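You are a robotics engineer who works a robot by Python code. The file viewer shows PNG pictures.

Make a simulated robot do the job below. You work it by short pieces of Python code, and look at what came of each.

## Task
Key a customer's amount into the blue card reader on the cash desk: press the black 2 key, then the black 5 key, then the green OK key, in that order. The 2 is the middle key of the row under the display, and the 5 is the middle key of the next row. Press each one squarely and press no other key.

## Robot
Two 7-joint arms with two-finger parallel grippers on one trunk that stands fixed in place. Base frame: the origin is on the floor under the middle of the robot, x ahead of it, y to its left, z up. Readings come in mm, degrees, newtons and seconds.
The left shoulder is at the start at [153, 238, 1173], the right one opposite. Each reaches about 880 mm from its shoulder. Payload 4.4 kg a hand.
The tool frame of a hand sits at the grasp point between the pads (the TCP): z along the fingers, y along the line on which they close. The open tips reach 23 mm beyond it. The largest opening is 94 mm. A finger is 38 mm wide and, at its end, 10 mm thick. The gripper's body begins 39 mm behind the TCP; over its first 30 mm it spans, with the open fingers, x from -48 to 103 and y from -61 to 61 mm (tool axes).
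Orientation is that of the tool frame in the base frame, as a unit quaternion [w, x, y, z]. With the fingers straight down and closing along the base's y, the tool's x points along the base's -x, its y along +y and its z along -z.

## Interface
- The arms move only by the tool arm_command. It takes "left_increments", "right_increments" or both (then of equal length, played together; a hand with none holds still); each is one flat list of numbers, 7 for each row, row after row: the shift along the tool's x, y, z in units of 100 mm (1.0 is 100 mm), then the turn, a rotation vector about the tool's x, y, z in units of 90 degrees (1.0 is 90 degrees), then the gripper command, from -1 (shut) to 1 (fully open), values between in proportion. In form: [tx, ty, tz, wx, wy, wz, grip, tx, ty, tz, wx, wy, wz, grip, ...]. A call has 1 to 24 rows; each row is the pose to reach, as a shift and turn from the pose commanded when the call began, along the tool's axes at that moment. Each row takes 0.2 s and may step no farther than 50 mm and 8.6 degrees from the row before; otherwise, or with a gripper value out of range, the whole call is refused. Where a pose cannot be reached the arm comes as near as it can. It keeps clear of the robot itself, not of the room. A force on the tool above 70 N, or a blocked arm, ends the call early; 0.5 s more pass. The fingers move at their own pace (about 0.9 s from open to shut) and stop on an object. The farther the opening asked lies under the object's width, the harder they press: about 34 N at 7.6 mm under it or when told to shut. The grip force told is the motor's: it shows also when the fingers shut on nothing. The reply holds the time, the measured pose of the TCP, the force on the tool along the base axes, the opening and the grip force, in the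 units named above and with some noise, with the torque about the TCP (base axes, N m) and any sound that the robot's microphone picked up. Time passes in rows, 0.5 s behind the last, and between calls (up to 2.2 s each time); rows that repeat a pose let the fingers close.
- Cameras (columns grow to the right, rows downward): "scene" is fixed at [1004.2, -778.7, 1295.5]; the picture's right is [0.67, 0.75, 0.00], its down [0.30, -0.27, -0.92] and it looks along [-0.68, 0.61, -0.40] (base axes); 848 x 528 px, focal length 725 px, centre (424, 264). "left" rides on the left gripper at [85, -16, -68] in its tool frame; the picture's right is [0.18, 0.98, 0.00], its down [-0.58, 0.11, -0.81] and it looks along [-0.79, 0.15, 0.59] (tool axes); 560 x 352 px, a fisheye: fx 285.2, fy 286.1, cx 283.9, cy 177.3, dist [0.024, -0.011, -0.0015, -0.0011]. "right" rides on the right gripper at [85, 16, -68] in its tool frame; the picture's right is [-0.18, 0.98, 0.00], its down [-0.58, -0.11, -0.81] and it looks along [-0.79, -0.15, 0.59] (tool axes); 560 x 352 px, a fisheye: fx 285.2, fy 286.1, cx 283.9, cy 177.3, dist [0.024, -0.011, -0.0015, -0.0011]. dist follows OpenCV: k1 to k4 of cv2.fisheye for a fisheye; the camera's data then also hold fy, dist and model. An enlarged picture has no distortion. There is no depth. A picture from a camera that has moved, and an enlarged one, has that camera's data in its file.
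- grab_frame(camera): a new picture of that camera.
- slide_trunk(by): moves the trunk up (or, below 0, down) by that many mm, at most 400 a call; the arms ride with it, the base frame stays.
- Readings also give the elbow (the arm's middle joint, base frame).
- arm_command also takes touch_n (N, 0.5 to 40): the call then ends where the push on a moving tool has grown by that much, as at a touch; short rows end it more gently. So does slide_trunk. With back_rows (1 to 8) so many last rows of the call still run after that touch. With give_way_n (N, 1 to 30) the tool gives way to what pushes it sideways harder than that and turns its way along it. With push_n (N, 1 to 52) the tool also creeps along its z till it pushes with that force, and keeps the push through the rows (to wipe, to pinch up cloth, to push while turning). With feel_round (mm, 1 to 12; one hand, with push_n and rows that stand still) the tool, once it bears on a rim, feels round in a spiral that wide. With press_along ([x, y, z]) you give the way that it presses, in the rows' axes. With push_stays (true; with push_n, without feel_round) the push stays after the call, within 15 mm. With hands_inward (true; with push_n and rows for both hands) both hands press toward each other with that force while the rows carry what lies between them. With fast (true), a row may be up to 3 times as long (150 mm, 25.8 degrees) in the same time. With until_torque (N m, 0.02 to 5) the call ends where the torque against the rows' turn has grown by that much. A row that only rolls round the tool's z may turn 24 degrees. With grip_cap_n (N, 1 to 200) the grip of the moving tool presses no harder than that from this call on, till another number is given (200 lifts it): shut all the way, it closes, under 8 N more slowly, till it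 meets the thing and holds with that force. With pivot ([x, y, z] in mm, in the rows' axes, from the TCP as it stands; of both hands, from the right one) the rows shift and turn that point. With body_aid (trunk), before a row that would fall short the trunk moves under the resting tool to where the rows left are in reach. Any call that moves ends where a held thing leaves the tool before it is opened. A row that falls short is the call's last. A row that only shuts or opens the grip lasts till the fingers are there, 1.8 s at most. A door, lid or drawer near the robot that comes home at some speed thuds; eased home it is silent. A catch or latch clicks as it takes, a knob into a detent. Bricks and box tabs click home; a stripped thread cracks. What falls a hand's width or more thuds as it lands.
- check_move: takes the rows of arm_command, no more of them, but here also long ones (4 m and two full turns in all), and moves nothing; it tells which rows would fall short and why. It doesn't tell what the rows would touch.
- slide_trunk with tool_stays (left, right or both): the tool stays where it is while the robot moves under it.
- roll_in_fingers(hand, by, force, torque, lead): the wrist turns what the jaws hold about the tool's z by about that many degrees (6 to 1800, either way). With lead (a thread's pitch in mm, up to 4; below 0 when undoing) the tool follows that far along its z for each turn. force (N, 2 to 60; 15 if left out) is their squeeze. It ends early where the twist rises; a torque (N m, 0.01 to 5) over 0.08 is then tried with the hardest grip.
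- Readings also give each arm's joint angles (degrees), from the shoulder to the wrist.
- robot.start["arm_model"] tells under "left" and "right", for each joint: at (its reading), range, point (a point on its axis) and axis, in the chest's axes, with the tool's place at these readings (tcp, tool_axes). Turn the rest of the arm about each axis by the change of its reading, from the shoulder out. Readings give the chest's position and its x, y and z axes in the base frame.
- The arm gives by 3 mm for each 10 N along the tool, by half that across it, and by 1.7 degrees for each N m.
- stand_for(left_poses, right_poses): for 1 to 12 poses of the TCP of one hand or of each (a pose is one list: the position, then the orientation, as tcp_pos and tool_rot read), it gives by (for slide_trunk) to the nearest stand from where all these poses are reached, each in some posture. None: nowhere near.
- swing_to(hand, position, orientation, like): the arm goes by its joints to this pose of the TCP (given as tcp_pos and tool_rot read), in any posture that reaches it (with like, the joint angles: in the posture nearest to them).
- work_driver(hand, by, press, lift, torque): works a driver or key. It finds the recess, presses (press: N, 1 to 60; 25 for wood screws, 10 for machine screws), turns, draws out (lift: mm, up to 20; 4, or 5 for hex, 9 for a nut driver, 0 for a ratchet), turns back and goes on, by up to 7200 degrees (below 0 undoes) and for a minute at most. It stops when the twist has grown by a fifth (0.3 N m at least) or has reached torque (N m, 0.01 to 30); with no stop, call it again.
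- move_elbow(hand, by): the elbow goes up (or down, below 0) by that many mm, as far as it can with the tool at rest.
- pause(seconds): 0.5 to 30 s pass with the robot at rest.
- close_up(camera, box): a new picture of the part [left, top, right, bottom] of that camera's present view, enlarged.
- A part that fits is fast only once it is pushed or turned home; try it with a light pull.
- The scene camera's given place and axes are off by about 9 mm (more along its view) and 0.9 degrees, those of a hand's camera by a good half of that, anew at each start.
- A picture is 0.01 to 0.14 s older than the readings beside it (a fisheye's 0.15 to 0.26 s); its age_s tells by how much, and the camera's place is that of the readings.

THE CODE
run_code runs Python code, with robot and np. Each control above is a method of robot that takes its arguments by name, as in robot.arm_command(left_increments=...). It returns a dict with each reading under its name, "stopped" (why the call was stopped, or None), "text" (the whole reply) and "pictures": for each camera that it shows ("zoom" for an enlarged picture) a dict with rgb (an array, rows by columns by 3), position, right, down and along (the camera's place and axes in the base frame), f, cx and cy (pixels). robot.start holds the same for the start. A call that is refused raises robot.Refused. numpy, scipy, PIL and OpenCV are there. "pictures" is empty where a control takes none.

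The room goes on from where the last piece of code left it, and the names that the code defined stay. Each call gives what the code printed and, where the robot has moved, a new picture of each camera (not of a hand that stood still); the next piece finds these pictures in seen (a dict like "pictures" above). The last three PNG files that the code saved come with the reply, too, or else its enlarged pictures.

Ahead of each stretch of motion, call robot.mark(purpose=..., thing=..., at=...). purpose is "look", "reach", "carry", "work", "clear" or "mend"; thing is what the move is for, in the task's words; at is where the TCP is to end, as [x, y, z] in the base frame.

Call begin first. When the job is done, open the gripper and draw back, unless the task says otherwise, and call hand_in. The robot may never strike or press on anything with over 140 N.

Request:
begin()

```text
The code runs in /workdir/runs/start0.
time_s: 0.0
left_tcp_pos: [608.9, -2.6, 1090.5]
left_tool_rot: [-0.001, 0.0, 1.0, 0.0]
left_contact_force: [-0.3, -0.4, 0.0]
left_moment: [-0.03, 0.01, -0.01]
left_opening: 93.8
left_grip_force: 0.1
left_joint angles: [90.7, 32.0, -45.1, 97.5, 80.7, -115.2, 78.7]
left_elbow: [519.6, 300.1, 1112.9]
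right_tcp_pos: [373.8, -542.4, 1158.4]
right_tool_rot: [0.0, 0.0, 1.0, 0.0]
right_contact_force: [-0.2, -0.7, 0.2]
right_moment: [-0.01, 0.01, 0.02]
right_opening: 93.9
right_grip_force: 0.0
right_joint angles: [57.1, 146.5, -55.8, 121.3, 129.5, -69.7, -4.0]
right_elbow: [44.7, -495.9, 1420.7]
trunk travel left (down, up): [-173.0, 215.0]
chest position: [107.1, 0.6, 1163.8]
chest axes: [[0.9557, 0.0, -0.2942], [0.0, 1.0, 0.0], [0.2942, 0.0, 0.9557]]
at 0 s; pictures: scene, right, left
```

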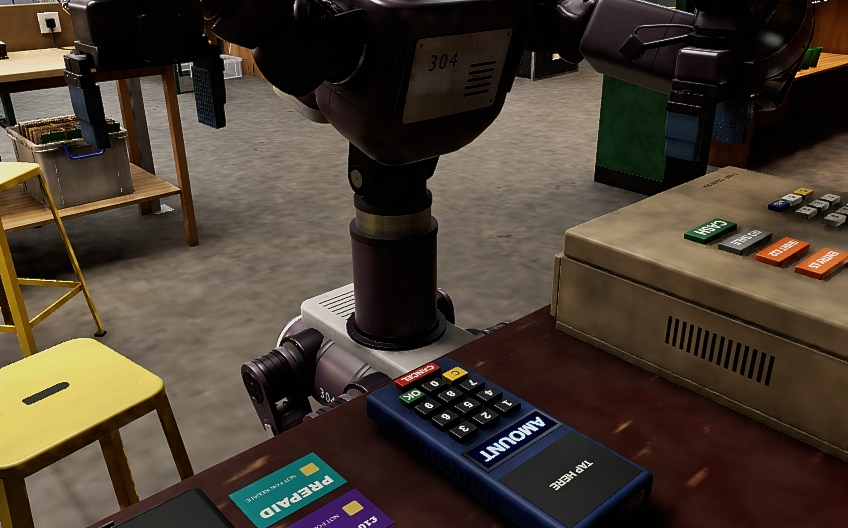

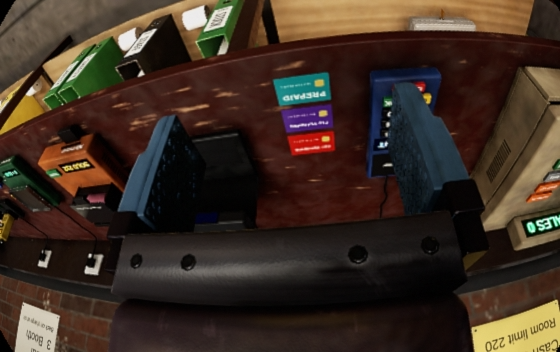

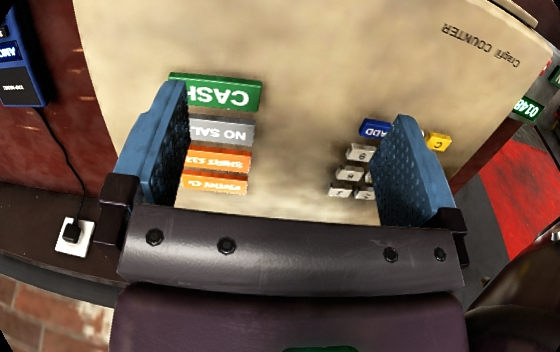

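```python
from PIL import Image
import json
S=robot.start
print({k:v for k,v in S.items() if k not in('pictures','text')})
for c,p in S['pictures'].items():
    print(c,{k:v for k,v in p.items() if k!='rgb'})
z1=robot.close_up(camera='scene',box=[350,340,580,484])
print({k:v for k,v in z1['pictures']['zoom'].items() if k!='rgb'}, z1['pictures']['zoom']['rgb'].shape)
z2=robot.close_up(camera='right',box=[330,50,490,190])
print({k:v for k,v in z2['pictures']['zoom'].items() if k!='rgb'})
z3=robot.close_up(camera='left',box=[0,0,120,120])
```

```text
{'stopped': None, 'time_s': 0.0, 'left_tcp_pos': [608.9, -2.6, 1090.5], 'left_tool_rot': [-0.001, 0.0, 1.0, 0.0], 'left_contact_force': [-0.3, -0.4, 0.0], 'left_moment': [-0.03, 0.01, -0.01], 'left_opening': 93.8, 'left_grip_force': 0.1, 'left_joint angles': [90.7, 32.0, -45.1, 97.5, 80.7, -115.2, 78.7], 'left_elbow': [519.6, 300.1, 1112.9], 'right_tcp_pos': [373.8, -542.4, 1158.4], 'right_tool_rot': [0.0, 0.0, 1.0, 0.0], 'right_contact_force': [-0.2, -0.7, 0.2], 'right_moment': [-0.01, 0.01, 0.02], 'right_opening': 93.9, 'right_grip_force': 0.0, 'right_joint angles': [57.1, 146.5, -55.8, 121.3, 129.5, -69.7, -4.0], 'right_elbow': [44.7, -495.9, 1420.7], 'trunk travel left (down, up)': [-173.0, 215.0], 'chest position': [107.1, 0.6, 1163.8], 'chest axes': [[0.9557, 0.0, -0.2942], [0.0, 1.0, 0.0], [0.2942, 0.0, 0.9557]], 'arm_model': {'left': {'at': [90.72, 31.97, -45.11, 97.53, 80.67, -115.17, 78.75], 'range': [[-66.0, 170.0], [-23.0, 147.0], [-147.0, 147.0], [2.0, 144.0], [-164.0, 164.0], [-115.0, 115.0], [-172.0, 172.0]], 'point': [[20.0, 170.8, 0.0], [41.8, 238.2, 21.1], [150.4, 265.2, 30.9], [409.3, 300.8, 68.7], [445.2, 206.6, 124.1], [455.5, -2.0, 231.9], [471.6, -2.0, 179.3]], 'axis': [[0.0, -0.9553, -0.2955], [-0.0126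, -0.2955, 0.9553], [-0.9668, -0.2402, -0.0871], [0.189, -0.4432, -0.8763], [-0.0437, 0.8877, -0.4584], [-0.9374, -0.1951, -0.2886], [-0.2942, 0.0, 0.9557]], 'slides': [False, False, False, False, False, False, False], 'tcp': [503.1, -2.0, 77.1], 'tool_axes': [[-0.9557, 0.0, -0.2942], [0.0, 1.0, 0.0], [0.2942, 0.0, -0.9557]]}, 'right': {'at': [57.08, 146.55, -55.78, 121.32, 129.49, -69.73, -4.01], 'range': [[-66.0, 170.0], [-23.0, 147.0], [-147.0, 147.0], [2.0, 144.0], [-164.0, 164.0], [-115.0, 115.0], [-172.0, 172.0]], 'point': [[20.0, -170.8, 0.0], [38.3, -241.8, 9.5], [-21.5, -313.4, 72.2], [-134.3, -495.0, 227.0], [-24.6, -527.1, 240.5], [209.5, -542.5, 227.4], [225.7, -542.5, 174.8]], 'axis': [[0.0, -0.9553, 0.2955], [-0.5434, -0.2481, -0.802], [-0.5324, -0.6368, 0.5577], [0.0843, 0.6157, 0.7834], [0.9963, -0.0655, -0.0557], [-0.0667, -0.9976, -0.0205], [0.2943, -0.0001, -0.9557]], 'slides': [False, False, False, False, False, False, False], 'tcp': [257.2, -542.5, 72.6], 'tool_axes': [[-0.9557, -0.0001, -0.2943], [-0.0001, 1.0, -0.0001], [0.2943, -0.0001, -0.9557]]}}}
scene {'position': array([1004.2, -778.7, 1295.5]), 'right': array([0.6651, 0.7468, 0.    ]), 'down': array([ 0.2995, -0.2667, -0.9161]), 'along': array([-0.6841,  0.6093, -0.401 ]), 'f': 725.3, 'cx': 424.0, 'cy': 264.0, 'age_s': 0.062}
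right {'position': array([ 289.7, -526.7, 1226.3]), 'right': array([1.829e-01, 9.831e-01, 6.000e-04]), 'down': array([ 0.58  , -0.1084,  0.8074]), 'along': array([ 0.7938, -0.1474, -0.5901]), 'f': 285.2, 'cx': 283.9, 'cy': 177.3, 'fy': 286.1, 'dist': array([ 0.024 , -0.011 , -0.0015, -0.0011]), 'model': 'fisheye', 'age_s': 0.238}
left {'position': array([ 524.3,  -18.1, 1158.4]), 'right': array([-1.849e-01,  9.827e-01,  2.000e-04]), 'down': array([0.5816, 0.1093, 0.8061]), 'along': array([ 0.7921,  0.1492, -0.5918]), 'f': 285.2, 'cx': 283.9, 'cy': 177.3, 'fy': 286.1, 'dist': array([ 0.024 , -0.011 , -0.0015, -0.0011]), 'model': 'fisheye', 'age_s': 0.236}
{'position': array([1004.2, -778.7, 1295.5]), 'right': array([0.6651, 0.7468, 0.    ]), 'down': array([ 0.2995, -0.2667, -0.9161]), 'along': array([-0.6841,  0.6093, -0.401 ]), 'f': 2659.6, 'cx': 273.7, 'cy': -278.7, 'age_s': 0.062} (528, 848, 3)
{'position': array([ 289.7, -526.7, 1226.3]), 'right': array([1.829e-01, 9.831e-01, 6.000e-04]), 'down': array([ 0.58  , -0.1084,  0.8074]), 'along': array([ 0.7938, -0.1474, -0.5901]), 'f': 711.9, 'cx': -116.3, 'cy': 468.9, 'age_s': 0.238}
at 0 s; pictures: 002_zoom.png, 003_zoom.png, 004_zoom.png
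```

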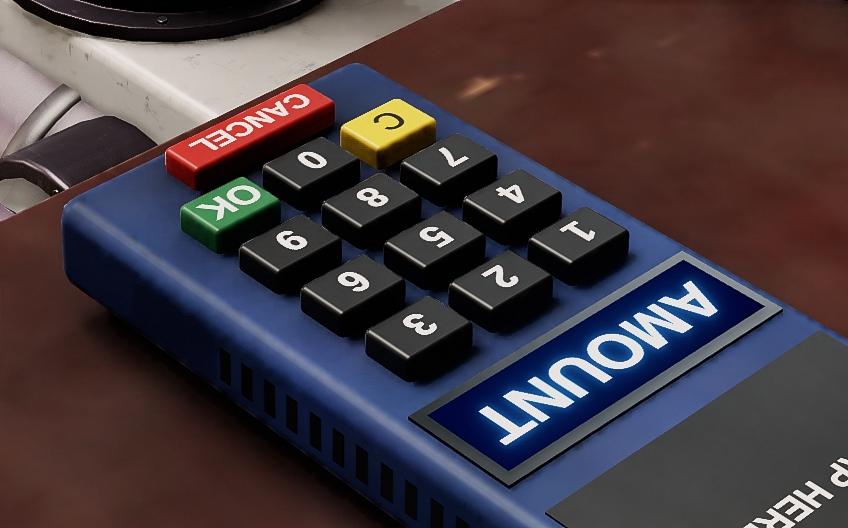

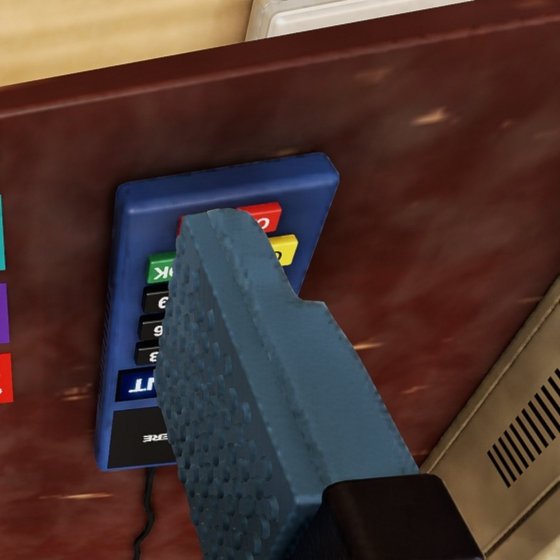

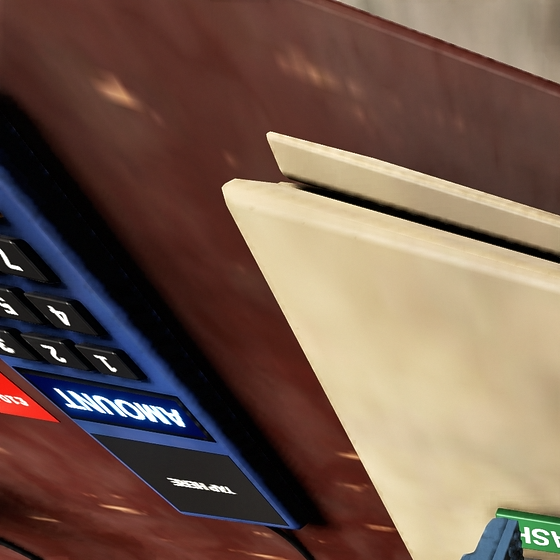

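```python
import cv2
from scipy.spatial.transform import Rotation as Rot
def ray(p,u,v):
    if p.get('model')=='fisheye':
        K=np.array([[p['f'],0,p['cx']],[0,p['fy'],p['cy']],[0,0,1]])
        x,y=cv2.fisheye.undistortPoints(np.array([[[u,v]]],float),K,np.array(p['dist']))[0,0]
    else:
        x=(u-p['cx'])/p['f'];y=(v-p['cy'])/p['f']
    d=x*np.array(p['right'])+y*np.array(p['down'])+np.array(p['along'])
    return np.array(p['position'],float),d/np.linalg.norm(d)
def tri(*rays):
    A=np.zeros((3,3));b=np.zeros(3)
    for o,d in rays:
        M=np.eye(3)-np.outer(d,d);A+=M;b+=M@o
    X=np.linalg.solve(A,b)
    return X,[round(float(np.linalg.norm(np.cross(X-o,d))),1) for o,d in rays]
def onz(r,z):
    o,d=r;return o+d*(z-o[2])/d[2]
def proj(p,X):
    v=np.array(X,float)-p['position']
    c=np.array([v@p['right'],v@p['down'],v@p['along']])
    if p.get('model')=='fisheye':
        r=np.hypot(c[0],c[1]);th=np.arctan2(r,c[2]);k=p['dist']
        td=th*(1+k[0]*th**2+k[1]*th**4+k[2]*th**6+k[3]*th**8)
        return np.array([p['cx']+p['f']*td*c[0]/r,p['cy']+p['fy']*td*c[1]/r])
    return np.array([p['cx']+p['f']*c[0]/c[2],p['cy']+p['f']*c[1]/c[2]])
np.set_printoptions(precision=2,suppress=True)
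Z1=z1['pictures']['zoom'];Z2=z2['pictures']['zoom'];Z3=z3['pictures']['zoom']
print({k:v for k,v in Z3.items() if k!='rgb'})
for n,a,b in [('1',(579,232),(103,359)),('2',(500,277),(50,352)),('4',(512,193),(55,313))]:
    print(n,tri(ray(Z1,*a),ray(Z3,*b)))
print('OK near right corner',tri(ray(Z1,180,205),ray(Z2,149,261)))
print('disp near right corner',tri(ray(Z1,409,416),ray(Z2,116,371)))
print('disp far right corner',tri(ray(Z1,506,486),ray(Z2,114,402)))
print('tap near right corner',tri(ray(Z1,545,515),ray(Z2,111,409)))
z4=robot.close_up(camera='scene',box=[385,355,526,443])
z5=robot.close_up(camera='right',box=[360,60,450,190])
z6=robot.close_up(camera='scene',box=[350,338,660,528])
```

```text
{'position': array([ 524.3,  -18.1, 1158.4]), 'right': array([-0.18,  0.98,  0.  ]), 'down': array([0.58, 0.11, 0.81]), 'along': array([ 0.79,  0.15, -0.59]), 'f': 292.1, 'cx': 626.1, 'cy': 626.1, 'age_s': 0.236}
1 (array([ 635.07, -344.02,  906.34]), [1.9, 1.9])
2 (array([ 636.46, -373.33,  906.8 ]), [2.6, 2.6])
4 (array([ 613.8 , -345.55,  907.69]), [2.5, 2.5])
OK near right corner (array([ 560.96, -423.35,  908.53]), [7.0, 7.0])
disp near right corner (array([ 653.82, -432.66,  901.76]), [7.2, 7.2])
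disp far right corner (array([ 685.05, -432.32,  901.38]), [6.4, 6.4])
tap near right corner (array([ 695.81, -432.3 ,  899.27]), [7.5, 7.5])
at 0 s; pictures: 005_zoom.png, 006_zoom.png, 007_zoom.png
```

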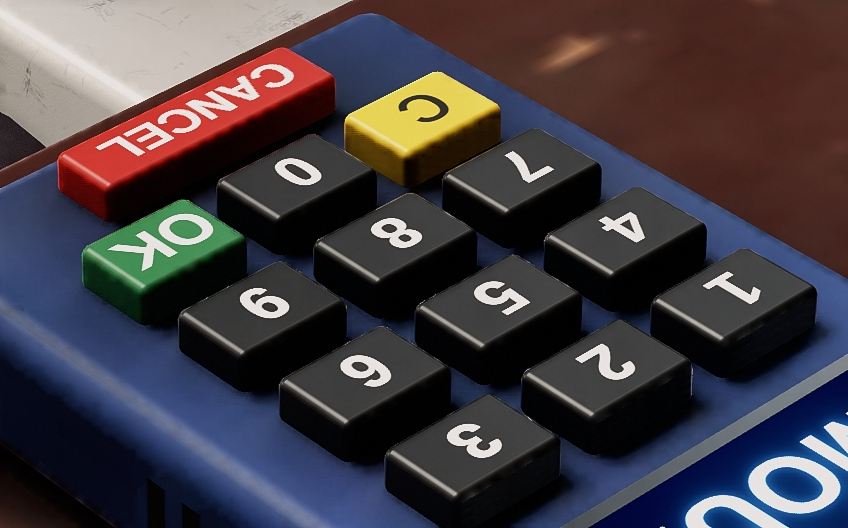

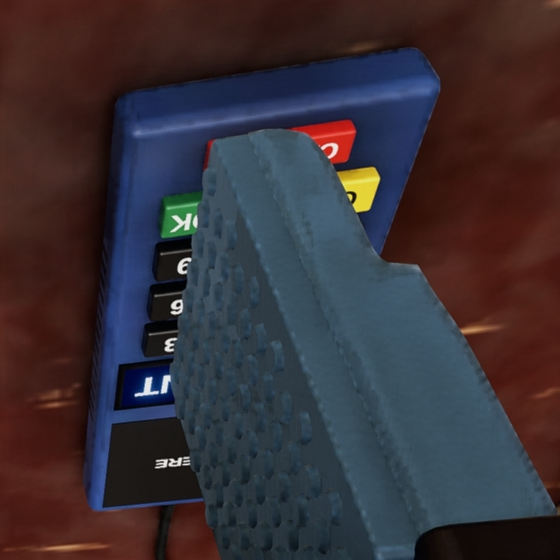

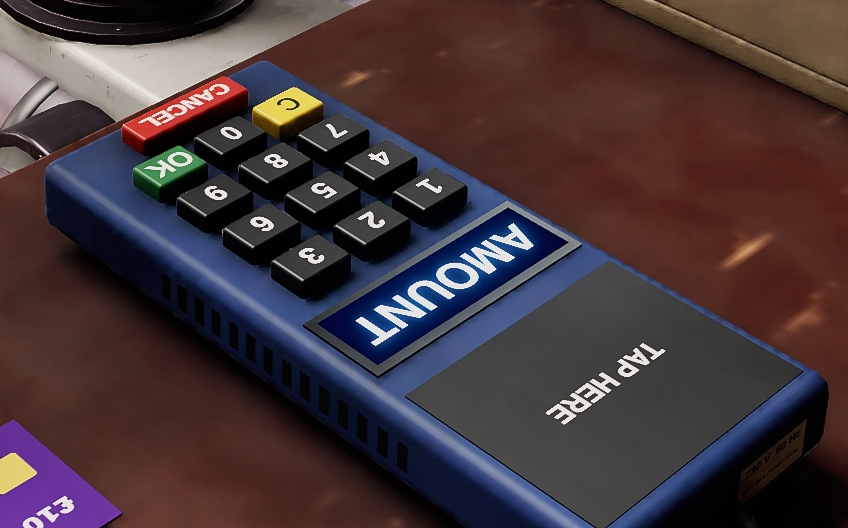

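```python
a=robot.close_up(camera='scene',box=[40,30,250,170])
b=robot.close_up(camera='scene',box=[630,60,790,180])
c=robot.close_up(camera='right',box=[100,90,230,250])
ZA=a['pictures']['zoom'];ZB=b['pictures']['zoom'];ZC=c['pictures']['zoom']
```

```text
at 0 s; pictures: 008_zoom.png, 009_zoom.png, 010_zoom.png
```

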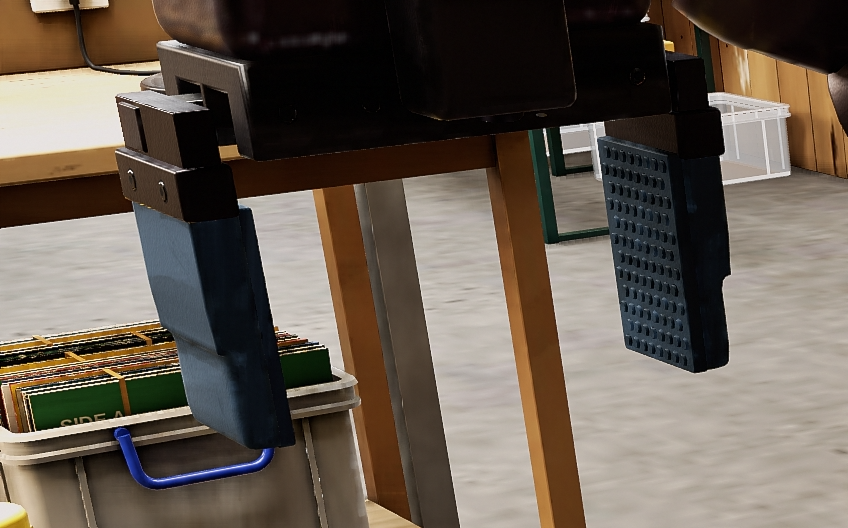

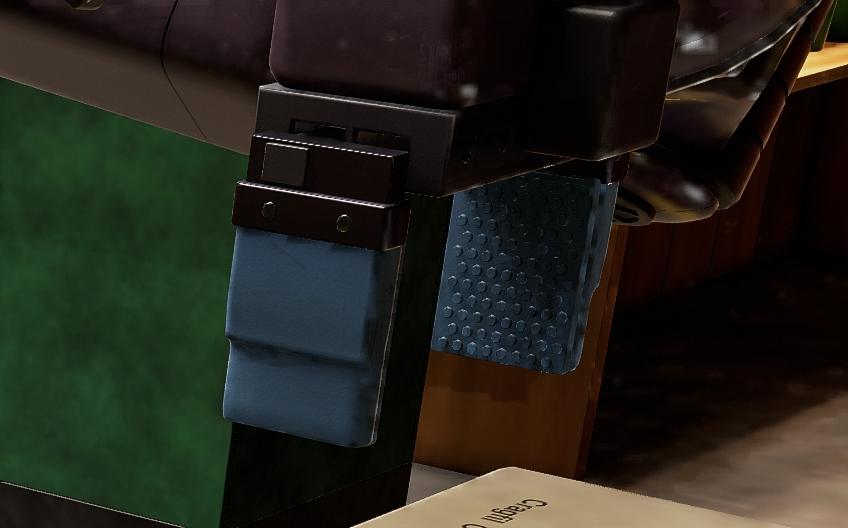

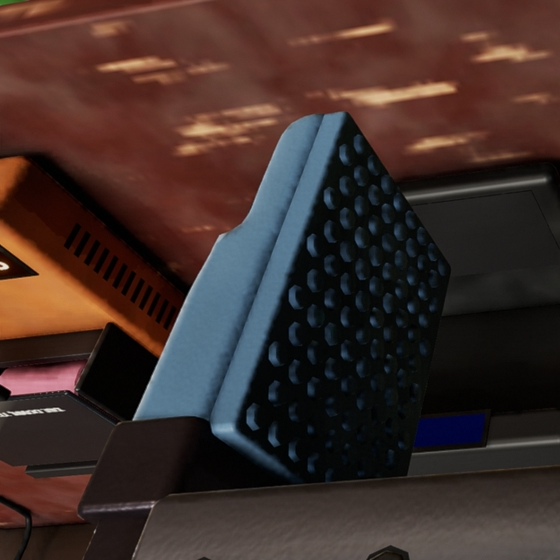

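```python
Z4=z4['pictures']['zoom']
# top-face corners in the 6x scene zoom: left, top, right, bottom
K4={'OK':[(81,247),(185,198),(247,235),(141,288)],'C':[(344,116),(440,70),(501,104),(405,153)],
    '2':[(521,372),(624,319),(693,361),(590,419)],'5':[(415,305),(516,253),(583,292),(481,347)],
    '3':[(385,451),(492,393),(561,437),(453,498)],'1':[(651,299),(747,248),(817,287),(720,341)],
    'CANCEL':[(57,156),(283,46),(336,75),(108,190)]}
for k,cs in K4.items():
    P=np.array([onz(ray(Z4,*c),906.5) for c in cs])
    print(k,P.mean(0),[round(np.linalg.norm(P[i]-P[(i+1)%4]),1) for i in range(4)])
def q2R(q): return Rot.from_quat([q[1],q[2],q[3],q[0]])
def R2q(R):
    q=R.as_quat();return [q[3],q[0],q[1],q[2]]
R0=q2R(S['right_tool_rot']);p0=np.array(S['right_tcp_pos'])
def toolR(th,yaw=0):
    return Rot.from_euler('z',yaw,degrees=True)*Rot.from_euler('y',-th,degrees=True)*q2R([0,0,1,0])
Rt=toolR(27);print(Rt.as_matrix())
EDGE=np.array([19,0,23.])
def rows_for(pc,Rc,poses):
    out=[]
    for p,R,g in poses:
        out+=list(Rc.inv().apply(np.array(p)-pc)/100)+list((Rc.inv()*R).as_rotvec(degrees=True)/90)+[g]
    return [float(x) for x in out]
tg=[np.array(t)-Rt.apply(EDGE) for t in [(625,-378,960),(636,-378,900),(614,-378,900),(570,-407,900)]]
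print(tg)
print(robot.check_move(right_increments=rows_for(p0,R0,[(t,Rt,-1) for t in tg]))['text'])
```

```text
OK [ 564.42 -402.04  906.5 ] [np.float64(21.3), np.float64(14.4), np.float64(22.0), np.float64(14.8)]
C [ 563.93 -344.89  906.5 ] [np.float64(21.9), np.float64(14.4), np.float64(22.2), np.float64(14.8)]
2 [ 634.14 -373.99  906.5 ] [np.float64(21.5), np.float64(14.5), np.float64(22.1), np.float64(15.1)]
5 [ 610.65 -373.58  906.5 ] [np.float64(21.6), np.float64(14.4), np.float64(22.0), np.float64(14.6)]
3 [ 634.27 -402.46  906.5 ] [np.float64(21.7), np.float64(14.4), np.float64(22.0), np.float64(14.6)]
1 [ 633.79 -345.39  906.5 ] [np.float64(21.4), np.float64(14.4), np.float64(21.8), np.float64(14.6)]
CANCEL [ 540.34 -373.68  906.5 ] [np.float64(50.4), np.float64(12.8), np.float64(51.1), np.float64(13.1)]
[[-0.89  0.    0.45]
 [ 0.    1.    0.  ]
 [-0.45  0.   -0.89]]
[array([ 631.49, -378.  ,  989.12]), array([ 642.49, -378.  ,  929.12]), array([ 620.49, -378.  ,  929.12]), array([ 576.49, -407.  ,  929.12])]
every row is in reach
at 0 s; pictures: scene
```

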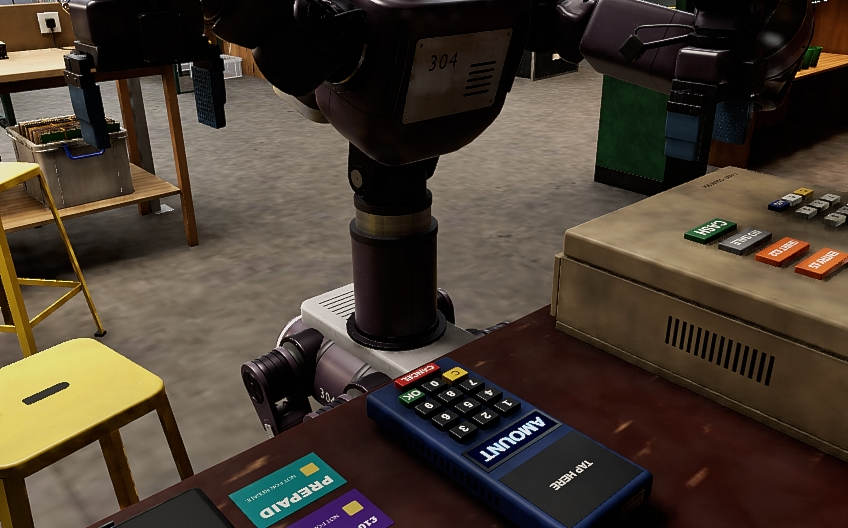

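```python
from scipy.spatial.transform import Slerp
cmd={'p':p0.copy(),'R':R0}
def show(r):
    print({k:r[k] for k in r if k.startswith('right_') or k in('stopped','time_s','chest position')})
def glide(p,R,n,g=-1,**kw):
    sl=Slerp([0,1],Rot.concatenate([cmd['R'],R]))
    poses=[]
    for i in range(1,n+1):
        s=i/n;s=s*s*(3-2*s)
        poses.append((cmd['p']+(p-cmd['p'])*s,sl(s),g))
    r=robot.arm_command(right_increments=rows_for(cmd['p'],cmd['R'],poses),**kw)
    cmd['p']=np.array(p,float);cmd['R']=R
    return r
t1=np.array([610,-385,965.])-Rt.apply(EDGE)
robot.mark(purpose='reach',thing='black 2 key of the blue card reader',at=[float(x) for x in t1])
r1=glide(t1,Rt,12)
print(t1);print(r1['text'])
```

```text
[ 616.49 -385.    994.12]
time_s: 2.9
left_tcp_pos: [609.0, -2.6, 1090.6]
left_tool_rot: [-0.001, 0.0, 1.0, 0.0]
left_contact_force: [0.2, -0.2, 0.1]
left_moment: [0.02, 0.0, 0.04]
left_opening: 93.8
left_grip_force: 0.1
left_joint angles: [90.8, 32.0, -45.1, 97.6, 80.7, -115.2, 78.8]
left_elbow: [517.9, 302.2, 1110.5]
right_tcp_pos: [617.3, -384.4, 993.2]
right_tool_rot: [0.232, 0.002, 0.973, 0.0]
right_contact_force: [-0.9, 0.1, -0.7]
right_moment: [0.0, 0.01, -0.02]
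right_opening: 0.0
right_grip_force: 26.5
right_joint angles: [56.5, 91.9, -43.9, 118.7, 70.1, -62.9, 49.6]
right_elbow: [267.1, -596.3, 1187.9]
right joints allow a turn about the tool's z of: [160.0, -220.0]
trunk travel left (down, up): [-173.0, 215.0]
chest position: [107.4, 0.6, 1163.6]
chest axes: [[0.9555, 0.0001, -0.2949], [-0.0001, 1.0, 0.0], [0.2949, 0.0, 0.9555]]
at 3 s; pictures: scene, right
```

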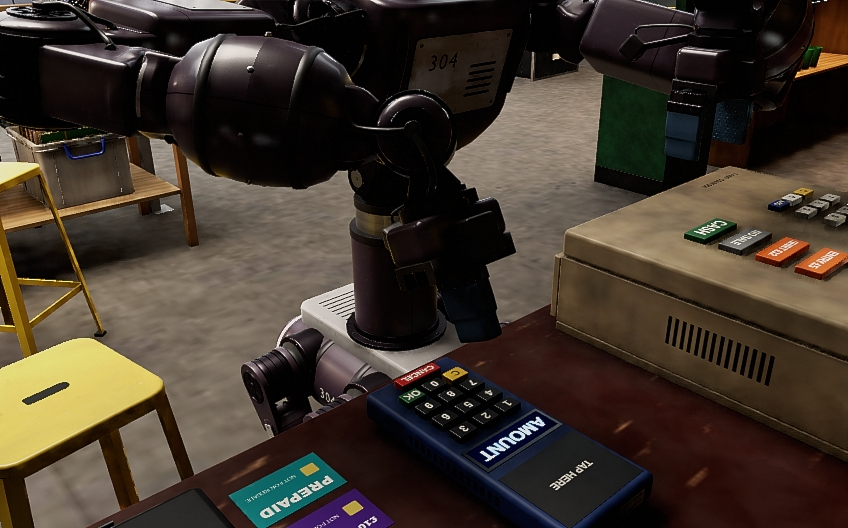

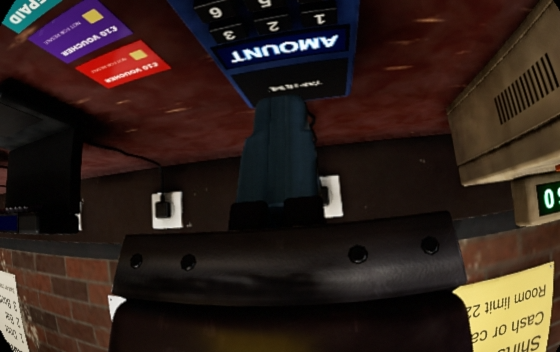

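```python
H1=seen['right'];print({k:v for k,v in H1.items() if k!='rgb'})
def bright(p,name,g=0.55):
    im=(255*(p['rgb']/255.)**g).astype(np.uint8);Image.fromarray(im).save(name)
A1=robot.close_up(camera='right',box=[195,0,365,130])['pictures']['zoom']
A2=robot.close_up(camera='scene',box=[400,265,541,353])['pictures']['zoom']
A3=robot.close_up(camera='left',box=[0,0,60,110])['pictures']['zoom']
for p,n in[(A1,'a1.png'),(A2,'a2.png'),(A3,'a3.png')]:
    bright(p,n);print({k:v for k,v in p.items() if k!='rgb'},p['rgb'].shape)
Rm=q2R(r1['right_tool_rot']);pm=np.array(r1['right_tcp_pos'])
for c in [(19,-10,23),(19,0,23),(19,10,23),(-19,-10,23),(-19,0,23),(-19,10,23)]:
    X=pm+Rm.apply(c);print(c,X,proj(A1,X),proj(A2,X))
```

```text
{'position': array([ 510. , -369.1, 1016. ]), 'right': array([0.17, 0.98, 0.09]), 'down': array([ 0.15, -0.11,  0.98]), 'along': array([ 0.97, -0.15, -0.17]), 'f': 285.2, 'cx': 283.9, 'cy': 177.3, 'fy': 286.1, 'dist': array([ 0.02, -0.01, -0.  , -0.  ]), 'model': 'fisheye', 'age_s': 0.236}
{'position': array([ 510. , -369.1, 1016. ]), 'right': array([0.17, 0.98, 0.09]), 'down': array([ 0.15, -0.11,  0.98]), 'along': array([ 0.97, -0.15, -0.17]), 'f': 795.2, 'cx': 293.6, 'cy': 637.9, 'age_s': 0.236} (560, 560, 3)
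{'position': array([1004.2, -778.7, 1295.5]), 'right': array([0.67, 0.75, 0.  ]), 'down': array([ 0.3 , -0.27, -0.92]), 'along': array([-0.68,  0.61, -0.4 ]), 'f': 4352.0, 'cx': 145.0, 'cy': -6.0, 'age_s': 0.094} (528, 848, 3)
{'position': array([ 524.4,  -18.1, 1158.4]), 'right': array([-0.18,  0.98,  0.  ]), 'down': array([0.58, 0.11, 0.81]), 'along': array([ 0.79,  0.15, -0.59]), 'f': 304.0, 'cx': 651.7, 'cy': 651.7, 'age_s': 0.235} (560, 560, 3)
(19, -10, 23) [ 610.68 -394.35  964.09] [204.32 401.69] [318.09 563.32]
(19, 0, 23) [ 610.72 -384.35  964.1 ] [274.74 390.54] [367.23 539.9 ]
(19, 10, 23) [ 610.76 -374.35  964.11] [347.08 379.09] [415.45 516.92]
(-19, -10, 23) [ 644.59 -394.5   981.24] [262.82 576.68] [487.85 552.08]
(-19, 0, 23) [ 644.63 -384.5   981.25] [318.6  569.79] [537.73 527.61]
(-19, 10, 23) [ 644.67 -374.5   981.26] [375.57 562.76] [586.63 503.63]
at 3 s; pictures: a1.png, a2.png, a3.png
```

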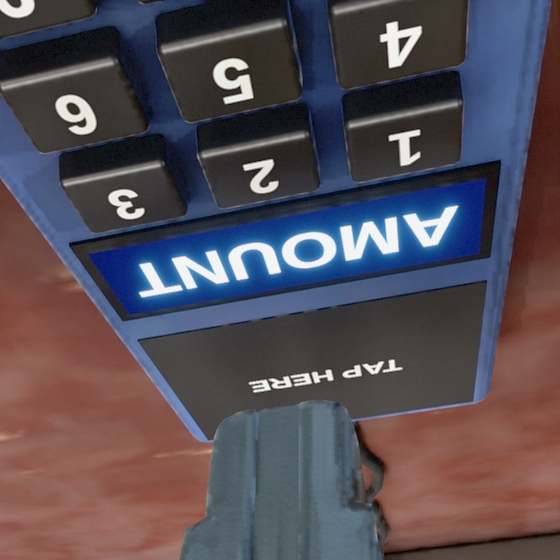

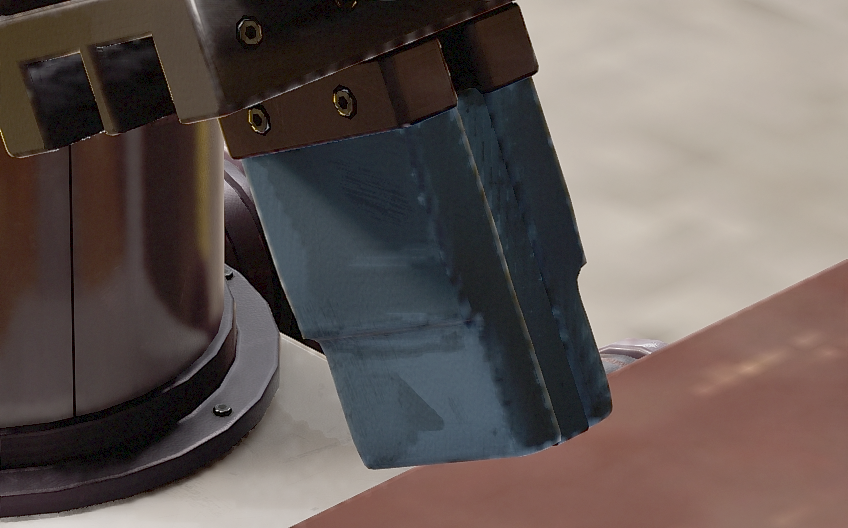

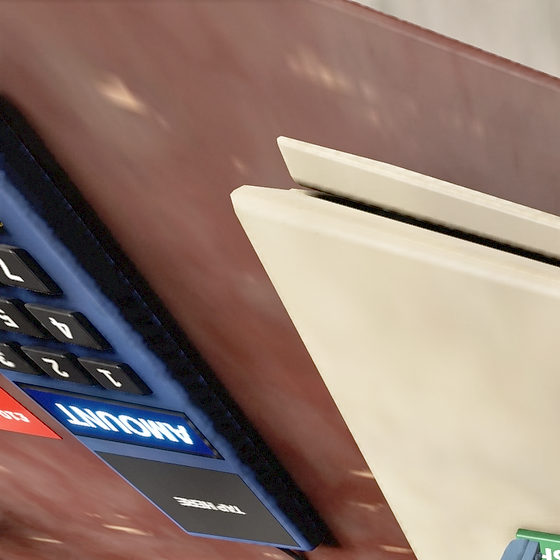

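```python
from scipy import ndimage as ndi
from scipy.optimize import least_squares
Z5=z5['pictures']['zoom'];Z6=z6['pictures']['zoom']
def cent(p,uv,rad,fr=0.55):
    g=p['rgb'][...,0].astype(float)
    u,v=uv;x0=max(0,u-rad);y0=max(0,v-rad)
    s=g[y0:v+rad,x0:u+rad]
    th=np.percentile(s,30)+fr*(np.percentile(s,99)-np.percentile(s,30))
    L,n=ndi.label(s>th);best=None
    for i in range(1,n+1):
        ys,xs=np.nonzero(L==i)
        if len(ys)<25: continue
        c=np.array([xs.mean()+x0+.5,ys.mean()+y0+.5]);d=np.linalg.norm(c-uv)
        if best is None or d<best[0]: best=(d,c,len(ys))
    return best[1],best[2]
obs=[]  # (cam, pic, name, uv, sigma px)
def add(cam,p,d,rad,sig):
    for n,uv in d.items():
        c,a=cent(p,uv,rad);print(cam,n,uv,c,a);obs.append((cam,p,n,c,sig))
add('scene',Z1,{'1':(581,231),'2':(500,277),'3':(420,324),'4':(512,193),'5':(435,237),'6':(353,281),'7':(451,155),'8':(371,198),'9':(290,241),'0':(311,160),'O':(613,358),'T':(503,422)},36,1.5)
add('right',A1,{'1':(406,150),'2':(261,177),'3':(126,204),'4':(404,44),'5':(234,80),'6':(76,114),'O':(316,249),'T':(160,283)},34,1.5)
add('left',A3,{'1':(108,375),'2':(52,366),'4':(57,325)},22,1.5)
for o in [('scene',Z6,'tapNR',(405,399),2),('scene',Z6,'tapNL',(612,261),2),('scene',Z6,'tapFL',(803,372),2),
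          ('right',A1,'tapNR',(138,340),2),('right',A1,'tapNL',(487,281),2),('right',A1,'tapFL',(473,403),2),
          ('right',Z5,'tapNR',(111,422),2.5)]:
    obs.append((o[0],o[1],o[2],np.array(o[3],float),o[4]))
pl=np.array(S['left_tcp_pos']);Rl=q2R(S['left_tool_rot'])
fobs=[('scene',ZA,p0,R0,(1,47),(626,347),3),('scene',ZA,p0,R0,(-1,47),(695,373),3),('scene',ZA,p0,R0,(-1,-47),(294,445),3),
      ('scene',ZB,pl,Rl,(-1,47),(563,375),5),('scene',ZB,pl,Rl,(-1,-47),(377,441),5),
      ('scene',A2,pm,Rm,(-1,0),(575,437),3),('scene',A2,pm,Rm,(1,-9),(365,470),8),
      ('right',A1,pm,Rm,(1,0),(281,405),2.5),
      ('right',ZC,p0,R0,(1,-47),(346,111),3),('right',ZC,p0,R0,(-1,-47),(451,268),3),('right',Z5,p0,R0,(1,47),(214,139),4)]
cams=['scene','right','left']
def corr(p,e):
    M=np.array([p['right'],p['down'],p['along']]).T
    q=dict(p);q['position']=p['position']+M@e[:3]
    M2=M@Rot.from_rotvec(e[3:],degrees=True).as_matrix()
    q['right'],q['down'],q['along']=M2.T;return q
def solve():
    names=sorted({o[2] for o in obs})
    X0=[onz(ray(*[(o[1],*o[3]) for o in obs if o[2]==n][0]),900) for n in names]
    def unpack(x):
        return {c:x[6*i:6*i+6] for i,c in enumerate(cams)},x[18],x[19],x[20],dict(zip(names,x[21:].reshape(-1,3)))
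    def res(x):
        E,w,L,zk,P=unpack(x);r=[]
        for c,p,n,uv,s in obs: r+=list((proj(corr(p,E[c]),P[n])-uv)/s)
        for c,p,t,R,(sx,y),uv,s in fobs: r+=list((proj(corr(p,E[c]),t+R.apply([sx*w,y,L]))-uv)/s)
        r+=list(E['scene']/[6,6,9,.6,.6,.6])+list(E['right']/[3,3,4,.35,.35,.35])+list(E['left']/[3,3,4,.35,.35,.35])
        r+=[(w-19)/.7,(L-23)/.7]+[(P[n][2]-zk)/.3 for n in names if n.isdigit()]
        return np.array(r)
    x0=np.r_[np.zeros(18),19,23,900,np.ravel(X0)]
    s=least_squares(res,x0);sd=np.sqrt(np.diag(np.linalg.inv(s.jac.T@s.jac)))
    E,w,L,zk,P=unpack(s.x);print(E,w,L,zk)
    for n in names: print(n,P[n],unpack(sd)[4][n])
    print(s.fun)
    return E,w,L,zk,P
E,w,L,zk,P=solve()
KC={k:np.mean([onz(ray(corr(Z4,E['scene']),*c),zk) for c in cs],0) for k,cs in K4.items()};print(KC)
```

```text
scene 1 (581, 231) [578.78 231.27] 232
scene 2 (500, 277) [501.02 276.92] 303
scene 3 (420, 324) [418.98 324.89] 319
scene 4 (512, 193) [511.98 193.54] 267
scene 5 (435, 237) [435.98 236.43] 310
scene 6 (353, 281) [354.13 281.07] 339
scene 7 (451, 155) [452.17 157.8 ] 189
scene 8 (371, 198) [372.49 197.45] 317
scene 9 (290, 241) [291.21 240.84] 324
scene 0 (311, 160) [312.26 159.98] 263
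scene O (613, 358) [615.43 351.43] 964
scene T (503, 422) [507.73 425.31] 674
right 1 (406, 150) [405.96 146.73] 469
right 2 (261, 177) [261.66 176.41] 515
right 3 (126, 204) [125.   204.22] 476
right 4 (404, 44) [399.38  42.91] 890
right 5 (234, 80) [233.6   80.12] 885
right 6 (76, 114) [ 76.97 113.88] 829
right O (316, 249) [309.19 249.96] 974
right T (160, 283) [155.88 282.46] 534
left 1 (108, 375) [110.07 377.46] 76
left 2 (52, 366) [ 55.83 367.17] 95
left 4 (57, 325) [ 62.48 328.28] 129
{'scene': array([ 2.07,  5.38, -5.28, -0.57, -0.7 ,  0.29]), 'right': array([-1.1 , -1.46, -5.38, -0.47, -0.1 , -0.13]), 'left': array([-2.27,  1.6 , -4.69,  0.05, -0.29, -0.24])} 18.802730865821815 22.783485347657436 902.0705318000606
0 [ 572.1  -389.71  902.07] [0.9  0.75 0.77]
1 [ 640.61 -361.46  902.09] [0.58 0.39 0.72]
2 [ 640.78 -389.41  902.07] [0.59 0.39 0.72]
3 [ 641.   -417.41  902.  ] [0.61 0.41 0.72]
4 [ 618.03 -361.9   902.14] [0.55 0.37 0.73]
5 [ 618.22 -389.4   902.08] [0.56 0.36 0.73]
6 [ 618.09 -417.08  902.03] [0.57 0.38 0.72]
7 [ 595.87 -361.78  902.07] [0.87 0.77 0.77]
8 [ 595.15 -389.69  902.07] [0.85 0.72 0.77]
9 [ 595.38 -417.68  902.07] [0.83 0.67 0.77]
O [ 674.   -384.47  896.11] [0.65 0.45 0.75]
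T [ 675.7  -422.76  896.  ] [0.66 0.48 0.75]
tapFL [ 772.9  -341.63  895.74] [0.88 0.78 0.92]
tapNL [ 701.34 -341.32  895.15] [0.82 0.61 0.85]
tapNR [ 701.16 -436.96  894.34] [0.84 0.68 0.88]
[ 0.05  0.17  0.02 -0.16  0.12 -0.22  0.52  0.12  0.28 -0.08  0.42 -0.21
 -0.   -0.   -0.   -0.   -0.   -0.   -0.   -0.   -0.12  0.08 -0.12  0.05
  0.08 -0.05 -0.15 -0.05 -0.13  0.1  -0.18 -0.21 -0.18 -0.08 -0.3  -0.01
  0.13  0.06  0.12  0.04 -0.21  0.07  0.19  0.08 -0.21  0.01  0.08 -0.15
 -0.53  0.5   0.04 -0.05 -0.09 -0.47  0.49  0.33 -0.06 -0.05 -0.13  0.98
 -1.22 -0.09 -1.25 -0.05  1.57 -0.67 -0.19 -0.09 -0.13  0.21 -0.42  0.49
 -0.21  0.47  1.78  0.95 -0.21 -0.56  0.3   0.64 -1.3  -0.92  0.35  0.9
 -0.59 -0.95 -1.16  0.48 -0.37 -0.49 -1.35 -1.34 -0.3  -0.37 -0.76  0.53
 -1.17  0.14 -0.83 -0.69 -0.28 -0.31 -0.    0.08  0.01 -0.24  0.24  0.04
 -0.12 -0.   -0.   -0.  ]
{'OK': array([ 572.53, -418.25,  902.07]), 'C': array([ 572.4 , -362.51,  902.07]), '2': array([ 641.58, -390.16,  902.07]), '5': array([ 618.37, -390.  ,  902.07]), '3': array([ 641.6 , -417.96,  902.07]), '1': array([ 641.34, -362.29,  902.07]), 'CANCEL': array([ 548.93, -390.83,  902.07])}
at 3 s; pictures: none, as the robot has not moved
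```

```python
KEY={'2':np.array([641.2,-389.7,902]),'5':np.array([618.3,-389.7,902]),'OK':np.array([572.4,-417.9,902])}
def tcp_for(k,h): return KEY[k]+[-1.2,-0.3,h]-Rt.apply(EDGE)
t2=tcp_for('2',12)
robot.mark(purpose='reach',thing='black 2 key of the blue card reader',at=[float(x) for x in t2])
r2=glide(t2,Rt,5);print(t2);show(r2)
B1=robot.close_up(camera='right',box=[195,0,365,150])['pictures']['zoom']
B2=robot.close_up(camera='scene',box=[400,360,580,472])['pictures']['zoom']
bright(B1,'b1.png');bright(B2,'b2.png')
for n in '123456': print(n,proj(corr(B1,E['right']),P[n]))
```

```text
[ 646.49 -390.    943.12]
{'stopped': None, 'time_s': 4.2, 'right_tcp_pos': [646.2, -389.8, 942.7], 'right_tool_rot': [0.232, 0.002, 0.973, 0.001], 'right_contact_force': [0.1, 0.9, 0.8], 'right_moment': [0.0, 0.02, 0.02], 'right_opening': 0.0, 'right_grip_force': 26.2, 'right_joint angles': [55.3, 85.0, -46.4, 111.4, 65.1, -60.9, 47.2], 'right_elbow': [293.0, -584.8, 1146.3], 'chest position': [107.4, 0.6, 1163.6]}
1 [463.76 280.68]
2 [270.09 314.  ]
3 [ 90.54 344.78]
4 [467.88 171.85]
5 [232.8 217.1]
6 [ 16.04 257.22]
at 4 s; pictures: scene, right, b1.png, b2.png
```

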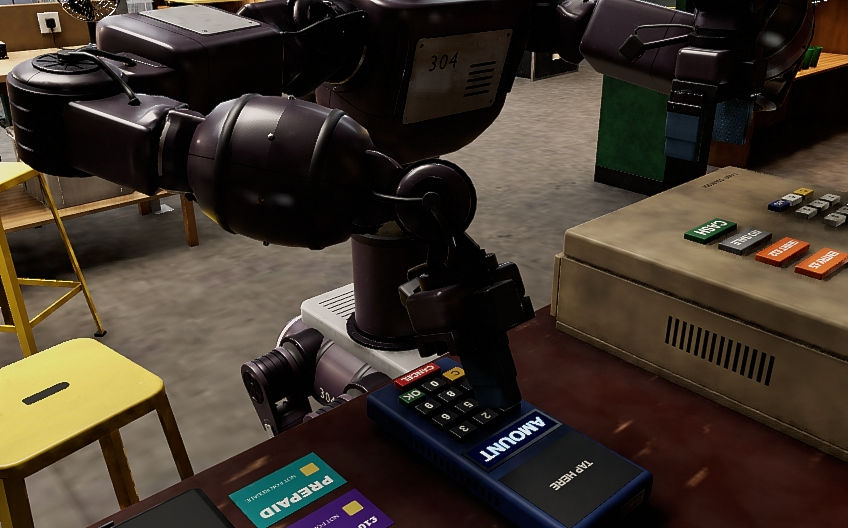

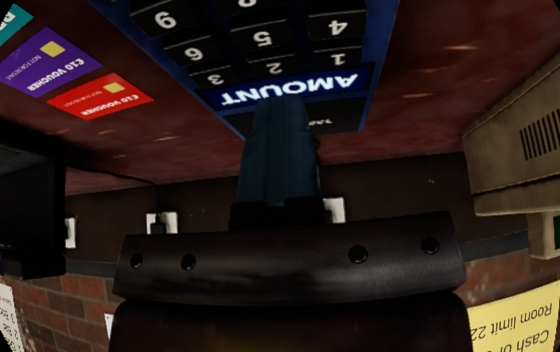

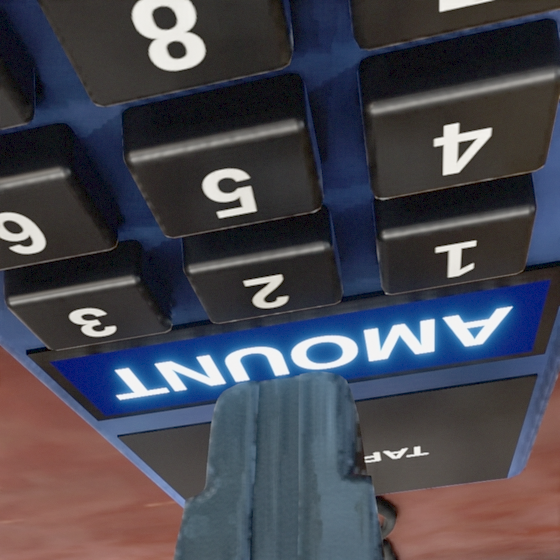

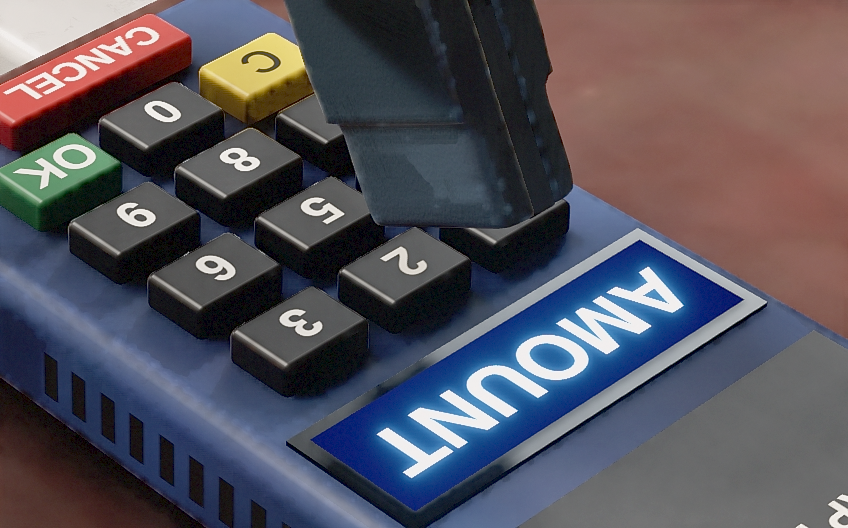

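```python
add('right',B1,{'1':(458,258),'2':(266,292),'3':(94,323),'4':(460,148),'5':(229,192),'O':(323,351),'T':(140,381)},38,1.5)
pm2=np.array(r2['right_tcp_pos']);Rm2=q2R(r2['right_tool_rot'])
fobs+=[('right',B1,pm2,Rm2,(1,0),(281,375),2.5),('scene',B2,pm2,Rm2,(-1,0),(545,211),3)]
E,w,L,zk,P=solve()
KC={k:np.mean([onz(ray(corr(Z4,E['scene']),*c),zk) for c in cs],0) for k,cs in K4.items()};print(KC)
print('edge',pm2+Rm2.apply(EDGE))
print([onz(ray(corr(B1,E['right']),*c),zk) for c in [(185,266),(334,240),(341,301),(211,324)]])
print(B1['position'],pm2+Rm2.apply(Rm.inv().apply(A1['position']-pm)))
```

```text
right 1 (458, 258) [456.59 258.04] 598
right 2 (266, 292) [267.13 291.38] 629
right 3 (94, 323) [ 90.91 322.39] 572
right 4 (460, 148) [459.55 146.92] 1375
right 5 (229, 192) [229.82 191.95] 1297
right O (323, 351) [324.66 352.29] 1129
right T (140, 381) [136.21 385.91] 599
{'scene': array([-1.63,  4.44, -5.9 , -0.64, -0.45,  0.45]), 'right': array([-0.67,  4.31, -7.79,  1.28, -0.3 , -0.06]), 'left': array([-1.89,  0.62, -4.7 ,  0.09, -0.34, -0.12])} 18.562602884317094 22.191393186921733 900.7492012600392
0 [ 570.09 -389.32  900.75] [0.85 0.73 0.74]
1 [ 639.02 -361.14  900.67] [0.51 0.26 0.69]
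2 [ 639.03 -389.31  900.6 ] [0.51 0.26 0.69]
3 [ 638.99 -417.48  900.54] [0.52 0.29 0.68]
4 [ 616.65 -361.52  900.93] [0.48 0.26 0.7 ]
5 [ 616.67 -389.4   900.83] [0.49 0.25 0.7 ]
6 [ 616.48 -417.66  900.92] [0.51 0.34 0.7 ]
7 [ 594.14 -361.43  900.75] [0.83 0.75 0.74]
8 [ 593.23 -389.41  900.75] [0.8  0.7  0.74]
9 [ 593.27 -417.48  900.75] [0.78 0.65 0.74]
O [ 671.92 -384.24  893.98] [0.56 0.29 0.69]
T [ 673.25 -422.67  893.81] [0.56 0.32 0.69]
tapFL [ 770.99 -340.47  892.67] [0.81 0.67 0.86]
tapNL [ 699.6  -340.31  893.19] [0.76 0.53 0.83]
tapNR [ 698.05 -436.68  891.72] [0.73 0.56 0.82]
[ 0.31  0.21  0.08  0.14 -0.18  0.04  1.27  0.05  0.49  0.27 -0.16  0.54
 -0.   -0.   -0.   -0.    0.   -0.    0.   -0.   -0.67  0.84 -0.91  0.76
 -2.13 -1.48 -0.67 -1.72  0.68 -1.87 -2.62 -0.69 -0.67 -1.01  0.21 -0.23
 -0.59 -1.85  0.67 -2.16 -0.1  -0.03 -0.09 -0.22 -0.01  0.28 -0.84 -0.09
 -0.19  0.17 -0.22  0.23  0.41 -2.26  0.17  0.12  0.3   0.23  0.13  5.8
  1.54  1.34  0.58  1.72 -0.37  1.97  1.33  0.09  0.32  0.63  1.16  1.97
  0.38  2.22 -0.85 -0.09 -0.9  -0.17  2.15 -0.43 -1.18 -1.23 -0.77 -0.86
  1.52 -1.13  0.72 -0.09  1.83 -0.74  2.87 -1.88  1.55 -0.56 -4.72 -2.6
 -2.95  2.81 -0.92 -1.59 -0.27  0.74 -0.66 -1.07 -0.75  0.75 -0.22  1.44
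 -1.95  3.67 -0.86 -0.16 -0.63  0.21 -1.17  0.25 -0.96 -0.34 -0.62 -1.16
  0.   -0.28 -0.5  -0.69  0.6   0.28  0.58  0.    0.    0.  ]
{'OK': array([ 570.33, -417.94,  900.75]), 'C': array([ 570.57, -362.06,  900.75]), '2': array([ 639.83, -390.1 ,  900.75]), '5': array([ 616.53, -389.82,  900.75]), '3': array([ 639.67, -417.97,  900.75]), '1': array([ 639.77, -362.15,  900.75]), 'CANCEL': array([ 546.82, -390.34,  900.75])}
edge [ 639.62 -389.69  913.6 ]
[array([ 628.87, -399.01,  900.75]), array([ 629.29, -378.13,  900.75]), array([ 643.98, -378.86,  900.75]), array([ 644.02, -399.54,  900.75])]
[ 539.9 -372.8  964.7] [ 538.89 -374.59  965.53]
at 4 s; pictures: none, as the robot has not moved
```

```python
np.set_printoptions(precision=4,suppress=True)
for i in range(3):
    rr=robot.close_up(camera='right',box=[195,0,365,150]);C1=rr['pictures']['zoom']
    print(rr['text'],{k:v for k,v in C1.items() if k!='rgb'},cent(C1,(268,303),45))
print({k:v for k,v in B1.items() if k!='rgb'})
print({k:v for k,v in seen['right'].items() if k!='rgb'})
print({k:v for k,v in A1.items() if k!='rgb'})
for p,t,R in [(Z5,p0,R0),(A1,pm,Rm),(B1,pm2,Rm2),(C1,pm2,Rm2)]:
    print(R.inv().apply(p['position']-t),R.inv().apply(p['along']),R.inv().apply(p['right']))
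C2=robot.close_up(camera='scene',box=[400,360,580,472])['pictures']['zoom']
bright(C1,'c1.png');bright(C2,'c2.png')
np.set_printoptions(precision=2,suppress=True)
```

```text
2.79 times; it has an f, cx and cy of its own {'position': array([ 539.9, -372.8,  964.7]), 'right': array([0.1669, 0.9822, 0.0858]), 'down': array([ 0.1563, -0.1122,  0.9813]), 'along': array([ 0.9736, -0.1503, -0.1723]), 'f': 795.2, 'cx': 293.6, 'cy': 609.6, 'age_s': 0.212} (array([267.0601, 291.3328]), 616)
2.79 times; it has an f, cx and cy of its own {'position': array([ 539.9, -372.8,  964.7]), 'right': array([0.1669, 0.9822, 0.0858]), 'down': array([ 0.1563, -0.1122,  0.9813]), 'along': array([ 0.9736, -0.1503, -0.1723]), 'f': 795.2, 'cx': 293.6, 'cy': 609.6, 'age_s': 0.212} (array([267.0291, 291.377 ]), 618)
2.79 times; it has an f, cx and cy of its own {'position': array([ 539.9, -372.8,  964.7]), 'right': array([0.1669, 0.9822, 0.0858]), 'down': array([ 0.1563, -0.1122,  0.9813]), 'along': array([ 0.9736, -0.1503, -0.1723]), 'f': 795.2, 'cx': 293.6, 'cy': 609.6, 'age_s': 0.212} (array([267.0324, 291.3479]), 618)
{'position': array([ 539.9, -372.8,  964.7]), 'right': array([0.1669, 0.9822, 0.0858]), 'down': array([ 0.1563, -0.1122,  0.9813]), 'along': array([ 0.9736, -0.1503, -0.1723]), 'f': 795.2, 'cx': 293.6, 'cy': 609.6, 'age_s': 0.212}
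{'position': array([ 539.9, -372.8,  964.7]), 'right': array([0.1669, 0.9822, 0.0858]), 'down': array([ 0.1563, -0.1122,  0.9813]), 'along': array([ 0.9736, -0.1503, -0.1723]), 'f': 285.2, 'cx': 283.9, 'cy': 177.3, 'fy': 286.1, 'dist': array([ 0.024 , -0.011 , -0.0015, -0.0011]), 'model': 'fisheye', 'age_s': 0.212}
{'position': array([ 510. , -369.1, 1016. ]), 'right': array([0.1668, 0.9823, 0.085 ]), 'down': array([ 0.1522, -0.1108,  0.9821]), 'along': array([ 0.9742, -0.1509, -0.168 ]), 'f': 795.2, 'cx': 293.6, 'cy': 637.9, 'age_s': 0.236}
[ 84.1  15.7 -67.9] [-0.7938 -0.1474  0.5901] [-0.1829  0.9831 -0.0006]
[ 85.5266  14.9036 -68.7772] [-0.7942 -0.1473  0.5896] [-0.1834  0.983  -0.0015]
[ 85.0098  16.6988 -67.5809] [-0.7918 -0.1475  0.5929] [-0.1834  0.983  -0.0003]
[ 85.0098  16.6988 -67.5809] [-0.7918 -0.1475  0.5929] [-0.1834  0.983  -0.0003]
at 4 s; pictures: c1.png, c2.png
```

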